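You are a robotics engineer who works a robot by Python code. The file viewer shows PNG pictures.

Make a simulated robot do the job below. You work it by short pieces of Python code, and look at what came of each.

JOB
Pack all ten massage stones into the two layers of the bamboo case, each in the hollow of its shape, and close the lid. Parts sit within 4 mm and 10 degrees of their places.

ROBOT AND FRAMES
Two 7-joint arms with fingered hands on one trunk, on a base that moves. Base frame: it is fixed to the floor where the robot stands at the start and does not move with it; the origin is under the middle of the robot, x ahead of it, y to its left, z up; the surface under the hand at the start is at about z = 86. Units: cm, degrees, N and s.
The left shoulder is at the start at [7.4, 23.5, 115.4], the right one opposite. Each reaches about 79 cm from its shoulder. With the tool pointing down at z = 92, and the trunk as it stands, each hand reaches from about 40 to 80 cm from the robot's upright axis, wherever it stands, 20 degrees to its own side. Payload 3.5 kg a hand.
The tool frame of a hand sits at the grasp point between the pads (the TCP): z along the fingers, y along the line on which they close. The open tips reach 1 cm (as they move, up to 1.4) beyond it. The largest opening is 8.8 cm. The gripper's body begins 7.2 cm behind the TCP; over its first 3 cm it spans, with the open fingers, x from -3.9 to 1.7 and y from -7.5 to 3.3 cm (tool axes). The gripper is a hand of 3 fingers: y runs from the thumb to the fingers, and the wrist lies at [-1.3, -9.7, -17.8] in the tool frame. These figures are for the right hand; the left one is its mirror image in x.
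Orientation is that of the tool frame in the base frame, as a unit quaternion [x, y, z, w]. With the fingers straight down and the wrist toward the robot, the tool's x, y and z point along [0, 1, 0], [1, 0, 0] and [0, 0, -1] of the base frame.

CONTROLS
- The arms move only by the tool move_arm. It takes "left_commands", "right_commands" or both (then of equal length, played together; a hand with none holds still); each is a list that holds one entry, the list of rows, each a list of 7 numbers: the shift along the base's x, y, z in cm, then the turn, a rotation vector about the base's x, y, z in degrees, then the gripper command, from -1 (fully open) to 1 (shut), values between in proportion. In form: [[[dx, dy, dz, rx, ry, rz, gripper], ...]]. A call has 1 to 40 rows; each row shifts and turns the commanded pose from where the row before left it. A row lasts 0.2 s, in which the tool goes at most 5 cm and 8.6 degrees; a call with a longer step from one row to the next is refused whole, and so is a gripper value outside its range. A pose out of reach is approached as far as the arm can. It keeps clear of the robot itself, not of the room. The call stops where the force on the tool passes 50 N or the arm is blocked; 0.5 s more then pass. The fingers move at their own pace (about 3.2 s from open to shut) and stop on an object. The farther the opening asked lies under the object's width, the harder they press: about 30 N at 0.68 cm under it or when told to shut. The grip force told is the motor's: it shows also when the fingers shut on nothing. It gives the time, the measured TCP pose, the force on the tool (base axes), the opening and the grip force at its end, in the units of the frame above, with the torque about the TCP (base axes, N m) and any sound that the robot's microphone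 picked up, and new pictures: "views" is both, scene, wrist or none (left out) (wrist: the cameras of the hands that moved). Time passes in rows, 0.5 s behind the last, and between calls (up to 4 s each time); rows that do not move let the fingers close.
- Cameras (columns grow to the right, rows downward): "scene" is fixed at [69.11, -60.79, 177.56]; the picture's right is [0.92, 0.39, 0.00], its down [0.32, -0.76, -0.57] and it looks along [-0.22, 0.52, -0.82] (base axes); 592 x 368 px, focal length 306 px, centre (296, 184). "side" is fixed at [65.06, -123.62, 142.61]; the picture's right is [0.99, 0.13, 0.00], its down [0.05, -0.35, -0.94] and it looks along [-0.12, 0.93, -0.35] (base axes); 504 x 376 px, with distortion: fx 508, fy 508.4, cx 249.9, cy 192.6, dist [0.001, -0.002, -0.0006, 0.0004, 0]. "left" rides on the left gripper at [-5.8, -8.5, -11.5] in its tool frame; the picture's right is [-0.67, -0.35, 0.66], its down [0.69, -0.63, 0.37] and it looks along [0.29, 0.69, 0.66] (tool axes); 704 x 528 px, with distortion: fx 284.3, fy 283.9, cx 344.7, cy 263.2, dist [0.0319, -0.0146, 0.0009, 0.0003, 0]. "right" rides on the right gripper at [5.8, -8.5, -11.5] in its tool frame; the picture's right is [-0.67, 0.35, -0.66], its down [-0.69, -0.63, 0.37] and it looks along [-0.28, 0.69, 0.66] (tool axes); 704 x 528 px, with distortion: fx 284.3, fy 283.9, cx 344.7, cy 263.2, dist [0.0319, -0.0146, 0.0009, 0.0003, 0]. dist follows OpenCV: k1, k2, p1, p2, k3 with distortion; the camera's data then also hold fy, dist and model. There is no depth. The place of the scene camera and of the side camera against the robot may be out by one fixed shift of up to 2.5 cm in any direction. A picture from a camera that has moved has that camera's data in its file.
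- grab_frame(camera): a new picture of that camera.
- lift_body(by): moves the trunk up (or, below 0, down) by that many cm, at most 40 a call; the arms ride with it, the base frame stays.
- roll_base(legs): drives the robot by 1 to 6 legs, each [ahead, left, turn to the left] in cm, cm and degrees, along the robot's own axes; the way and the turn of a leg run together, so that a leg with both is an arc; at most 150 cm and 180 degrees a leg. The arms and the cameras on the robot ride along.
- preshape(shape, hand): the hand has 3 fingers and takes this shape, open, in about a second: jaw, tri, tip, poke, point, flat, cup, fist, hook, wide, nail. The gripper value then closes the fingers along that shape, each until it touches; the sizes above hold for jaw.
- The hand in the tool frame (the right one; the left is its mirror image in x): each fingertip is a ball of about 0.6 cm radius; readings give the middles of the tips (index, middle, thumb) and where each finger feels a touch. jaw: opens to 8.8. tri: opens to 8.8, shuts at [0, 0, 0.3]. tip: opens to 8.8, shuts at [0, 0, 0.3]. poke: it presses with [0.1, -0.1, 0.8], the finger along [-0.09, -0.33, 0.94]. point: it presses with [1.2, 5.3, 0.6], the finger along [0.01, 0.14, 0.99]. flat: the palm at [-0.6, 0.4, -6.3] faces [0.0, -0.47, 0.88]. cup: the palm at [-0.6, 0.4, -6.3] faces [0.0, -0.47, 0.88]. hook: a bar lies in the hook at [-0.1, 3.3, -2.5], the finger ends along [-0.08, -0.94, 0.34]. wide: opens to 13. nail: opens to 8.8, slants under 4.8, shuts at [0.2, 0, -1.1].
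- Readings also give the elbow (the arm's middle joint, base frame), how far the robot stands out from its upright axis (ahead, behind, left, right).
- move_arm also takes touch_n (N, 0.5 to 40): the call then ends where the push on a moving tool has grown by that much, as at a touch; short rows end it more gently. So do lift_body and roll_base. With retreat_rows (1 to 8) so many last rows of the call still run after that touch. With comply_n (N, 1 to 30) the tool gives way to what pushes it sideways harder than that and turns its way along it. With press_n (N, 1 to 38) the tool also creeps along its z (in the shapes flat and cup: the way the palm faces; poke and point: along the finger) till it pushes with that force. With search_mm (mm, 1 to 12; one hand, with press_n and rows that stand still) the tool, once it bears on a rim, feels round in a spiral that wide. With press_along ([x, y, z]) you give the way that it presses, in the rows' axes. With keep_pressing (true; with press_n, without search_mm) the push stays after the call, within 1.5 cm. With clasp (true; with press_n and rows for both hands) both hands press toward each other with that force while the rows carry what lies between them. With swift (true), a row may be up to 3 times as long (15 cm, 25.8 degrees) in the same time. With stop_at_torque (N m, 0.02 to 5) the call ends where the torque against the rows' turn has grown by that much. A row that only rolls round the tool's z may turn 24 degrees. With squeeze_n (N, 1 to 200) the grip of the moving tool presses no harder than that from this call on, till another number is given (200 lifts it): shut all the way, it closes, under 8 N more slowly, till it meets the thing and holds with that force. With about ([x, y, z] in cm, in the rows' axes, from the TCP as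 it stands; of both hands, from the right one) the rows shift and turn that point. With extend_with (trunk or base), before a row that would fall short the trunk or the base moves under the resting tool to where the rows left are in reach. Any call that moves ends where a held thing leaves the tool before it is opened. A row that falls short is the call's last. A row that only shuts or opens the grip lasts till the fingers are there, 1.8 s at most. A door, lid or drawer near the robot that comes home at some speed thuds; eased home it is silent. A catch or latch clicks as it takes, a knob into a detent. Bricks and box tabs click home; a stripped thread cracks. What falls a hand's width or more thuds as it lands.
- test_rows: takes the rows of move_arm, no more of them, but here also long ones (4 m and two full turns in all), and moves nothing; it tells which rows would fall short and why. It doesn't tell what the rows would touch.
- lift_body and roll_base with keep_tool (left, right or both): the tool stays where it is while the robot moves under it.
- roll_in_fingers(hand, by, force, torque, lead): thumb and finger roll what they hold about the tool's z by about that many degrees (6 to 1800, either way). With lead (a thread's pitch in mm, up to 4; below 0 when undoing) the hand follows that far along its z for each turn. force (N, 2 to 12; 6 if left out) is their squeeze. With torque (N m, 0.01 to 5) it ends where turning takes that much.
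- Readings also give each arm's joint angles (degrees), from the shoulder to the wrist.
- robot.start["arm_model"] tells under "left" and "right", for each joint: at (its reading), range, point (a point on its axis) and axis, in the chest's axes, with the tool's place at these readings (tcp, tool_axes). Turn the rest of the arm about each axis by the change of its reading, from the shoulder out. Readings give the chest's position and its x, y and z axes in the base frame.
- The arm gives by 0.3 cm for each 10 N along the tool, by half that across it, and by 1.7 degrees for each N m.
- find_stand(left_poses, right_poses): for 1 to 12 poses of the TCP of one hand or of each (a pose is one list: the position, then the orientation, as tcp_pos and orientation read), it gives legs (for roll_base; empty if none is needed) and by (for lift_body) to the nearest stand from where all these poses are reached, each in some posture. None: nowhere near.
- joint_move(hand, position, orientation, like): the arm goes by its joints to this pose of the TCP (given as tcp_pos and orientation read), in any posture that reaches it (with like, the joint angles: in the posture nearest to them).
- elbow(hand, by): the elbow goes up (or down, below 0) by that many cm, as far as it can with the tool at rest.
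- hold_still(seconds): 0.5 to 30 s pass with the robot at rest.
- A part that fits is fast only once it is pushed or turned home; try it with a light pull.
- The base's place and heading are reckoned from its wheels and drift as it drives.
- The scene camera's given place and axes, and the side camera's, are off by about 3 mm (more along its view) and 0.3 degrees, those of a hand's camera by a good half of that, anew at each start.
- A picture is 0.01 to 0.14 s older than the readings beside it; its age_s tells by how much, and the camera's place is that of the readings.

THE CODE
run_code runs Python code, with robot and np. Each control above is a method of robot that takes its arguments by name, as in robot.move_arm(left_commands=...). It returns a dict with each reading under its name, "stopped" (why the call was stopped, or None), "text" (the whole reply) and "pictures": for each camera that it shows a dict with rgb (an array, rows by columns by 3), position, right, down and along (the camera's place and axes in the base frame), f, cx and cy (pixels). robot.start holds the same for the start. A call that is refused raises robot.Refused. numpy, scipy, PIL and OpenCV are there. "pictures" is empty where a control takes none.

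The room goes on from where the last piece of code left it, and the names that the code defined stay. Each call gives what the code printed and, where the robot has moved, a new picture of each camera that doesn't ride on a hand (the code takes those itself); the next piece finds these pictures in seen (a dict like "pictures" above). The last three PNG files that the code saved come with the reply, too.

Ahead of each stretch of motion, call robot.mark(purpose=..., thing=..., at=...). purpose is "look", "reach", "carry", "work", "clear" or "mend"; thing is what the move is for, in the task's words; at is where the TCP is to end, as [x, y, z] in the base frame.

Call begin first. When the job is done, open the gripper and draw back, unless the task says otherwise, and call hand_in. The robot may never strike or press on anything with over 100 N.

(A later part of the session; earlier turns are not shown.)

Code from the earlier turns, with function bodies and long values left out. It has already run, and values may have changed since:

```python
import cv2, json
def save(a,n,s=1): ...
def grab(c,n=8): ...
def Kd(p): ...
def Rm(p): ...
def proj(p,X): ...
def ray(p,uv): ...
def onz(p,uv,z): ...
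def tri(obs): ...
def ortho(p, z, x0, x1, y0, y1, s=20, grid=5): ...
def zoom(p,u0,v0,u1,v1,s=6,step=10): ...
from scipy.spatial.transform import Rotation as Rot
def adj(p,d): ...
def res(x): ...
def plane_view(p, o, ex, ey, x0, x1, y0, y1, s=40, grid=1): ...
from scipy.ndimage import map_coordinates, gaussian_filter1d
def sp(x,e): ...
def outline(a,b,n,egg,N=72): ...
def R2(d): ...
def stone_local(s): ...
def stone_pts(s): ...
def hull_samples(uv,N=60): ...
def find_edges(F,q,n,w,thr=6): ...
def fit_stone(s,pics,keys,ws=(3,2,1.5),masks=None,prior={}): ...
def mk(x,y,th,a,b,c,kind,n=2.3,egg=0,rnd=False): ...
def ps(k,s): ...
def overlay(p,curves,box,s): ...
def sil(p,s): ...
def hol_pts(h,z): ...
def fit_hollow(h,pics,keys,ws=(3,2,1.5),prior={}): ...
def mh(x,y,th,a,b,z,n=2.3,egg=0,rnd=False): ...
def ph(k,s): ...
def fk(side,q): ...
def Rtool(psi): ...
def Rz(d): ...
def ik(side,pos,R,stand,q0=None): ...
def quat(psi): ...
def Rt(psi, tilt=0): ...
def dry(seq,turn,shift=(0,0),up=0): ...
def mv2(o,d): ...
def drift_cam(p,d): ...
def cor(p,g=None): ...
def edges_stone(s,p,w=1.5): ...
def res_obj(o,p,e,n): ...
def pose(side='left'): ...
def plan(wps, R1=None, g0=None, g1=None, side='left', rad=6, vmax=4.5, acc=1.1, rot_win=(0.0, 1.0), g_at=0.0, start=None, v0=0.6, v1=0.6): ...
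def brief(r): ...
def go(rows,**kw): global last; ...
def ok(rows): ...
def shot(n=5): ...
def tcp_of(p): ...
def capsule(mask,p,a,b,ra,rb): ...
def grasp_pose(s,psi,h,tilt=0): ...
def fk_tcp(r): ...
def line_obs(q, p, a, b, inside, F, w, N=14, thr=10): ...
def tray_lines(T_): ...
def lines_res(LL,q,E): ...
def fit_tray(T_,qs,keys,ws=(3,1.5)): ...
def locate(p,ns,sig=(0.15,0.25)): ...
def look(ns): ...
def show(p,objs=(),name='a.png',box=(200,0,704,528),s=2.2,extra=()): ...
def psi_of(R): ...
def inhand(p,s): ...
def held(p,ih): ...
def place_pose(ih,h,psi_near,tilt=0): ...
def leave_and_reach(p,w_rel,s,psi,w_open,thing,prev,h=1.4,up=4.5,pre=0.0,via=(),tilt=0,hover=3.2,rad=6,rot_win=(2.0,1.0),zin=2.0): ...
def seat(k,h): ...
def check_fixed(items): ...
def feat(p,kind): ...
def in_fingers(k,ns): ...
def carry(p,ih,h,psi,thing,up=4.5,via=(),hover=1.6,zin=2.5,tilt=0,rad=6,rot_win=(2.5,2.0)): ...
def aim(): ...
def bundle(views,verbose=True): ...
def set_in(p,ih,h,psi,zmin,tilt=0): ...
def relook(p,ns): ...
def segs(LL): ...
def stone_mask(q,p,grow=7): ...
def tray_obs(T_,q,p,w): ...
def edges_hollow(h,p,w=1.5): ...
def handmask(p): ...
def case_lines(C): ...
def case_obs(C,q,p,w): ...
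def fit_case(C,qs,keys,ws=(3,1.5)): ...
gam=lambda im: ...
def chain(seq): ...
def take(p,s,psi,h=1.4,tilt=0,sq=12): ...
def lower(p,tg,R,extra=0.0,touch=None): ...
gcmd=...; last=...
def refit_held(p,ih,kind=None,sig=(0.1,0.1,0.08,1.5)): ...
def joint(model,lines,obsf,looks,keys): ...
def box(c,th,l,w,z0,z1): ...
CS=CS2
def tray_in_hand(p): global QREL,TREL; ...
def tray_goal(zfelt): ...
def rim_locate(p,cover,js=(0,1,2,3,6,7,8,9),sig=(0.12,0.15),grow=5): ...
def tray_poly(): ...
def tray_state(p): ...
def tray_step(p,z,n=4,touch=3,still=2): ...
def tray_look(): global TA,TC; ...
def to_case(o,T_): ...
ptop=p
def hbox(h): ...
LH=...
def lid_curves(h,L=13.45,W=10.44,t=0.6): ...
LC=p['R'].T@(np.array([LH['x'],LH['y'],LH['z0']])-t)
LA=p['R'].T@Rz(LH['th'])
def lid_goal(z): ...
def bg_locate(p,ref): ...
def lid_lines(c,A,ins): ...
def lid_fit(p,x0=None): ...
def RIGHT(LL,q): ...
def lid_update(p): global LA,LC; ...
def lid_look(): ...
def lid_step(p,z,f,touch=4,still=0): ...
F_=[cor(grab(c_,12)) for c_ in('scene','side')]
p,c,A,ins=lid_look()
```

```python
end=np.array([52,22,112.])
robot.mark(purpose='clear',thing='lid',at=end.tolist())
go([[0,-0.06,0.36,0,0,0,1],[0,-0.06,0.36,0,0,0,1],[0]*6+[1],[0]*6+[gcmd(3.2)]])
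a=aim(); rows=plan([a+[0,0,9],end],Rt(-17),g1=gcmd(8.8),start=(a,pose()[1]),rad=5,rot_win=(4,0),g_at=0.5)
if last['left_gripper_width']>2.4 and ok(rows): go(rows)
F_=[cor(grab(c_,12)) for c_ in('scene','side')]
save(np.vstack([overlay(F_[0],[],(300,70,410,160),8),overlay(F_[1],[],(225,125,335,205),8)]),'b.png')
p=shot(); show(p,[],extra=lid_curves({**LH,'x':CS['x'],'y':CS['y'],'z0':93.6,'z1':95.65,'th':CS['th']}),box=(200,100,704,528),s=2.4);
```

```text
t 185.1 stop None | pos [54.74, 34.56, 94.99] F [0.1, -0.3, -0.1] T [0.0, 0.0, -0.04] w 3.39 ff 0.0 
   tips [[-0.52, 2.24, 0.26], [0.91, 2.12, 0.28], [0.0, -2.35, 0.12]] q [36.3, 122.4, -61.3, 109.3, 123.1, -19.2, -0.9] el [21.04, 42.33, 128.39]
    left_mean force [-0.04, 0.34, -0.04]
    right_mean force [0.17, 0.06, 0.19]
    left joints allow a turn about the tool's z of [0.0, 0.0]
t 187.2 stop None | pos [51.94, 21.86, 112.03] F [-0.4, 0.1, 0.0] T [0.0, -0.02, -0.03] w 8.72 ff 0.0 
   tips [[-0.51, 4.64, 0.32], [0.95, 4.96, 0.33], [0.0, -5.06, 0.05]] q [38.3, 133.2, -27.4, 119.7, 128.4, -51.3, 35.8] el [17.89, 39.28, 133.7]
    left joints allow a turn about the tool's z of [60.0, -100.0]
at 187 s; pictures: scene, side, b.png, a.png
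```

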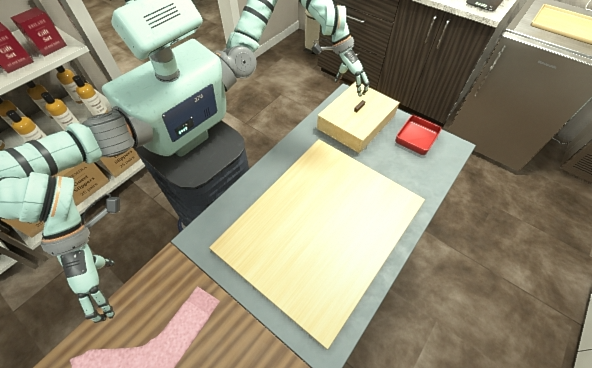

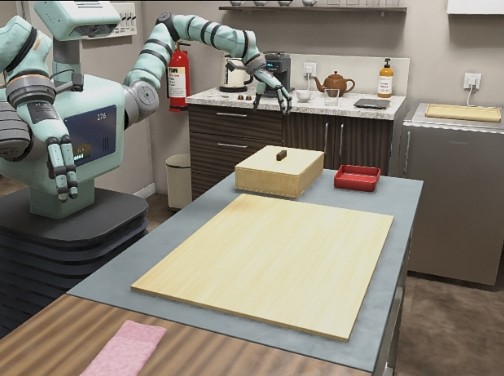

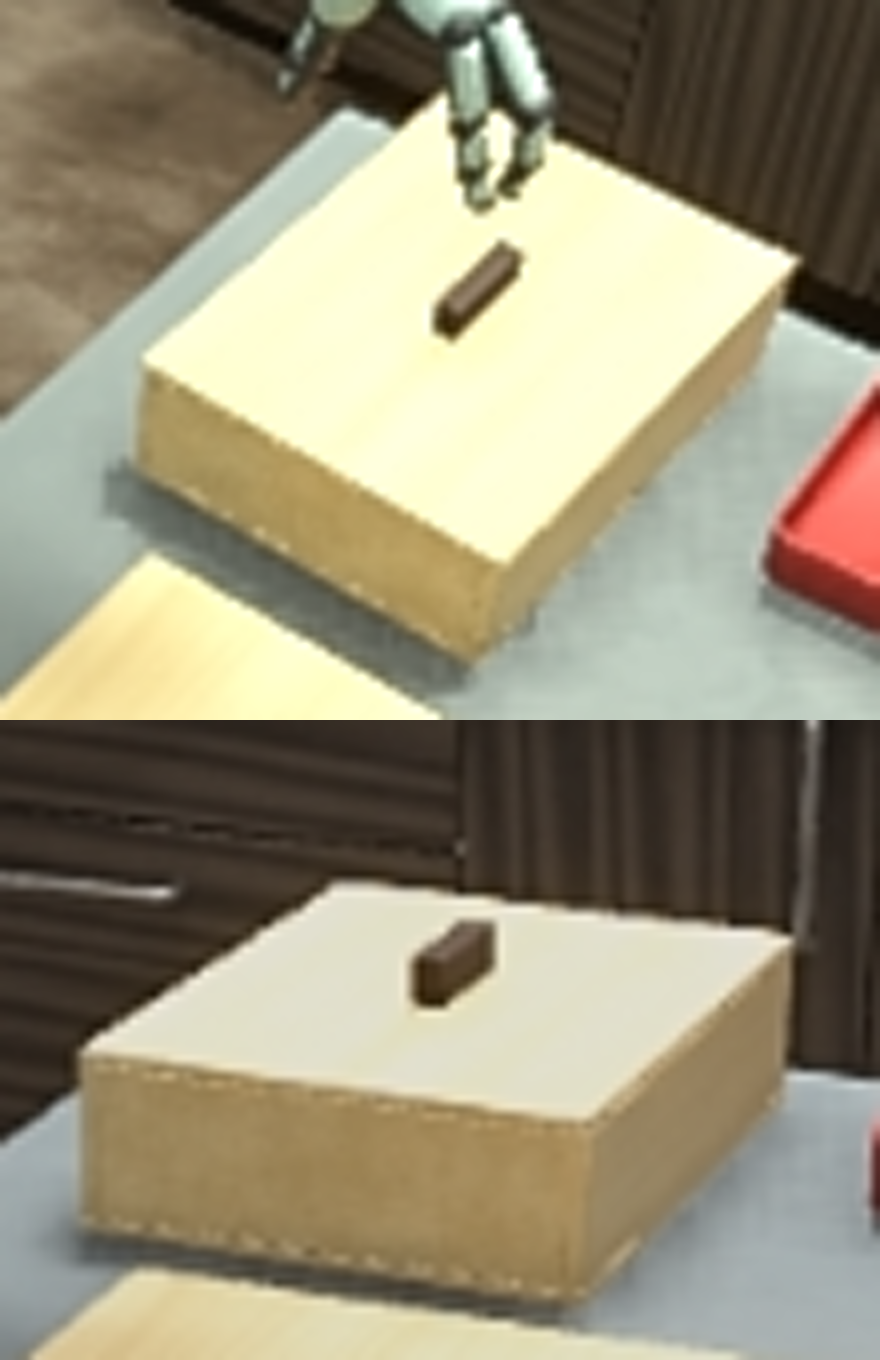

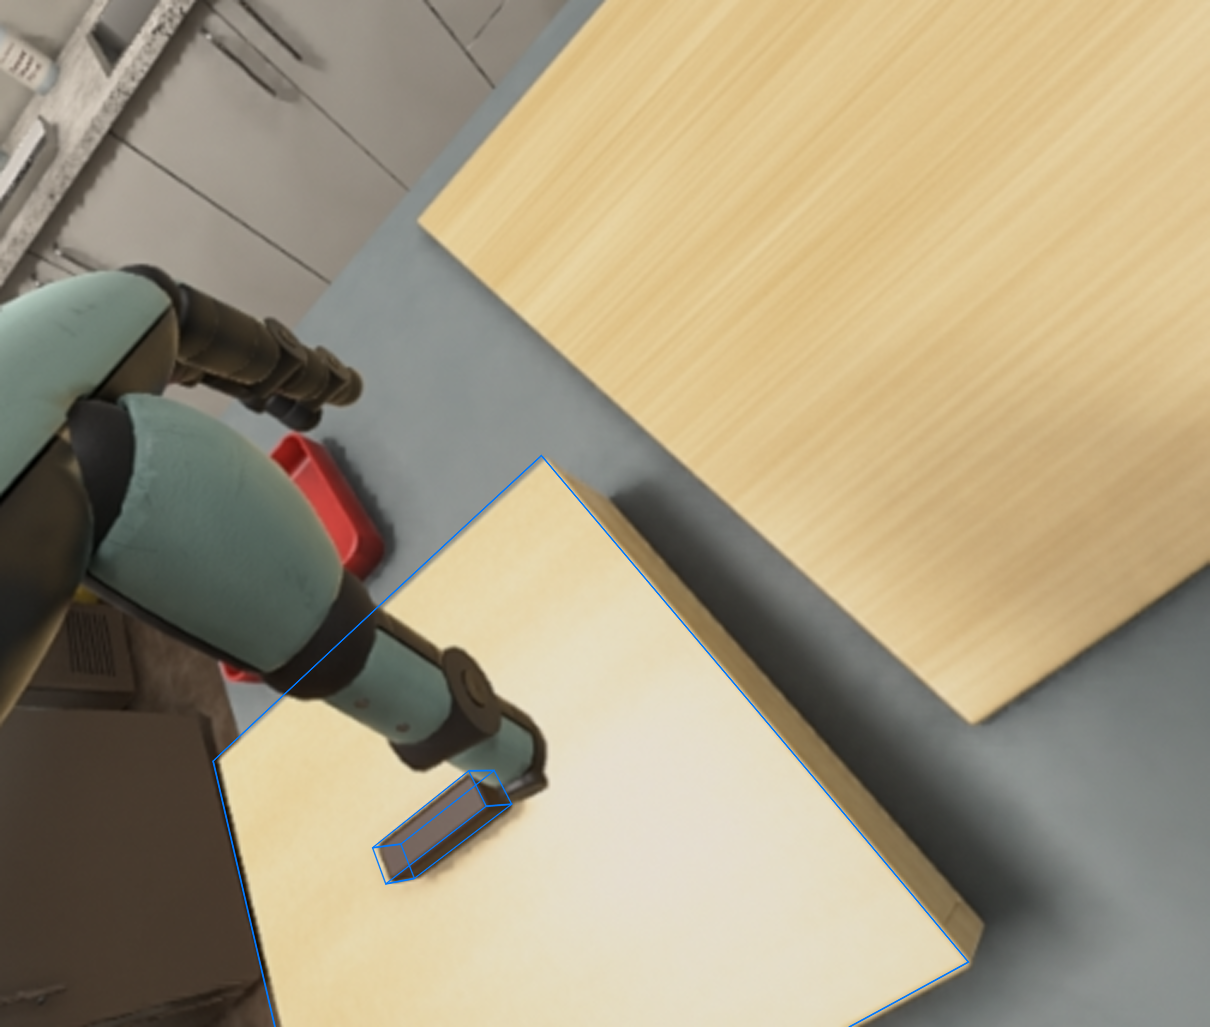

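Request:
hand_in()

```text
Handed in.
```

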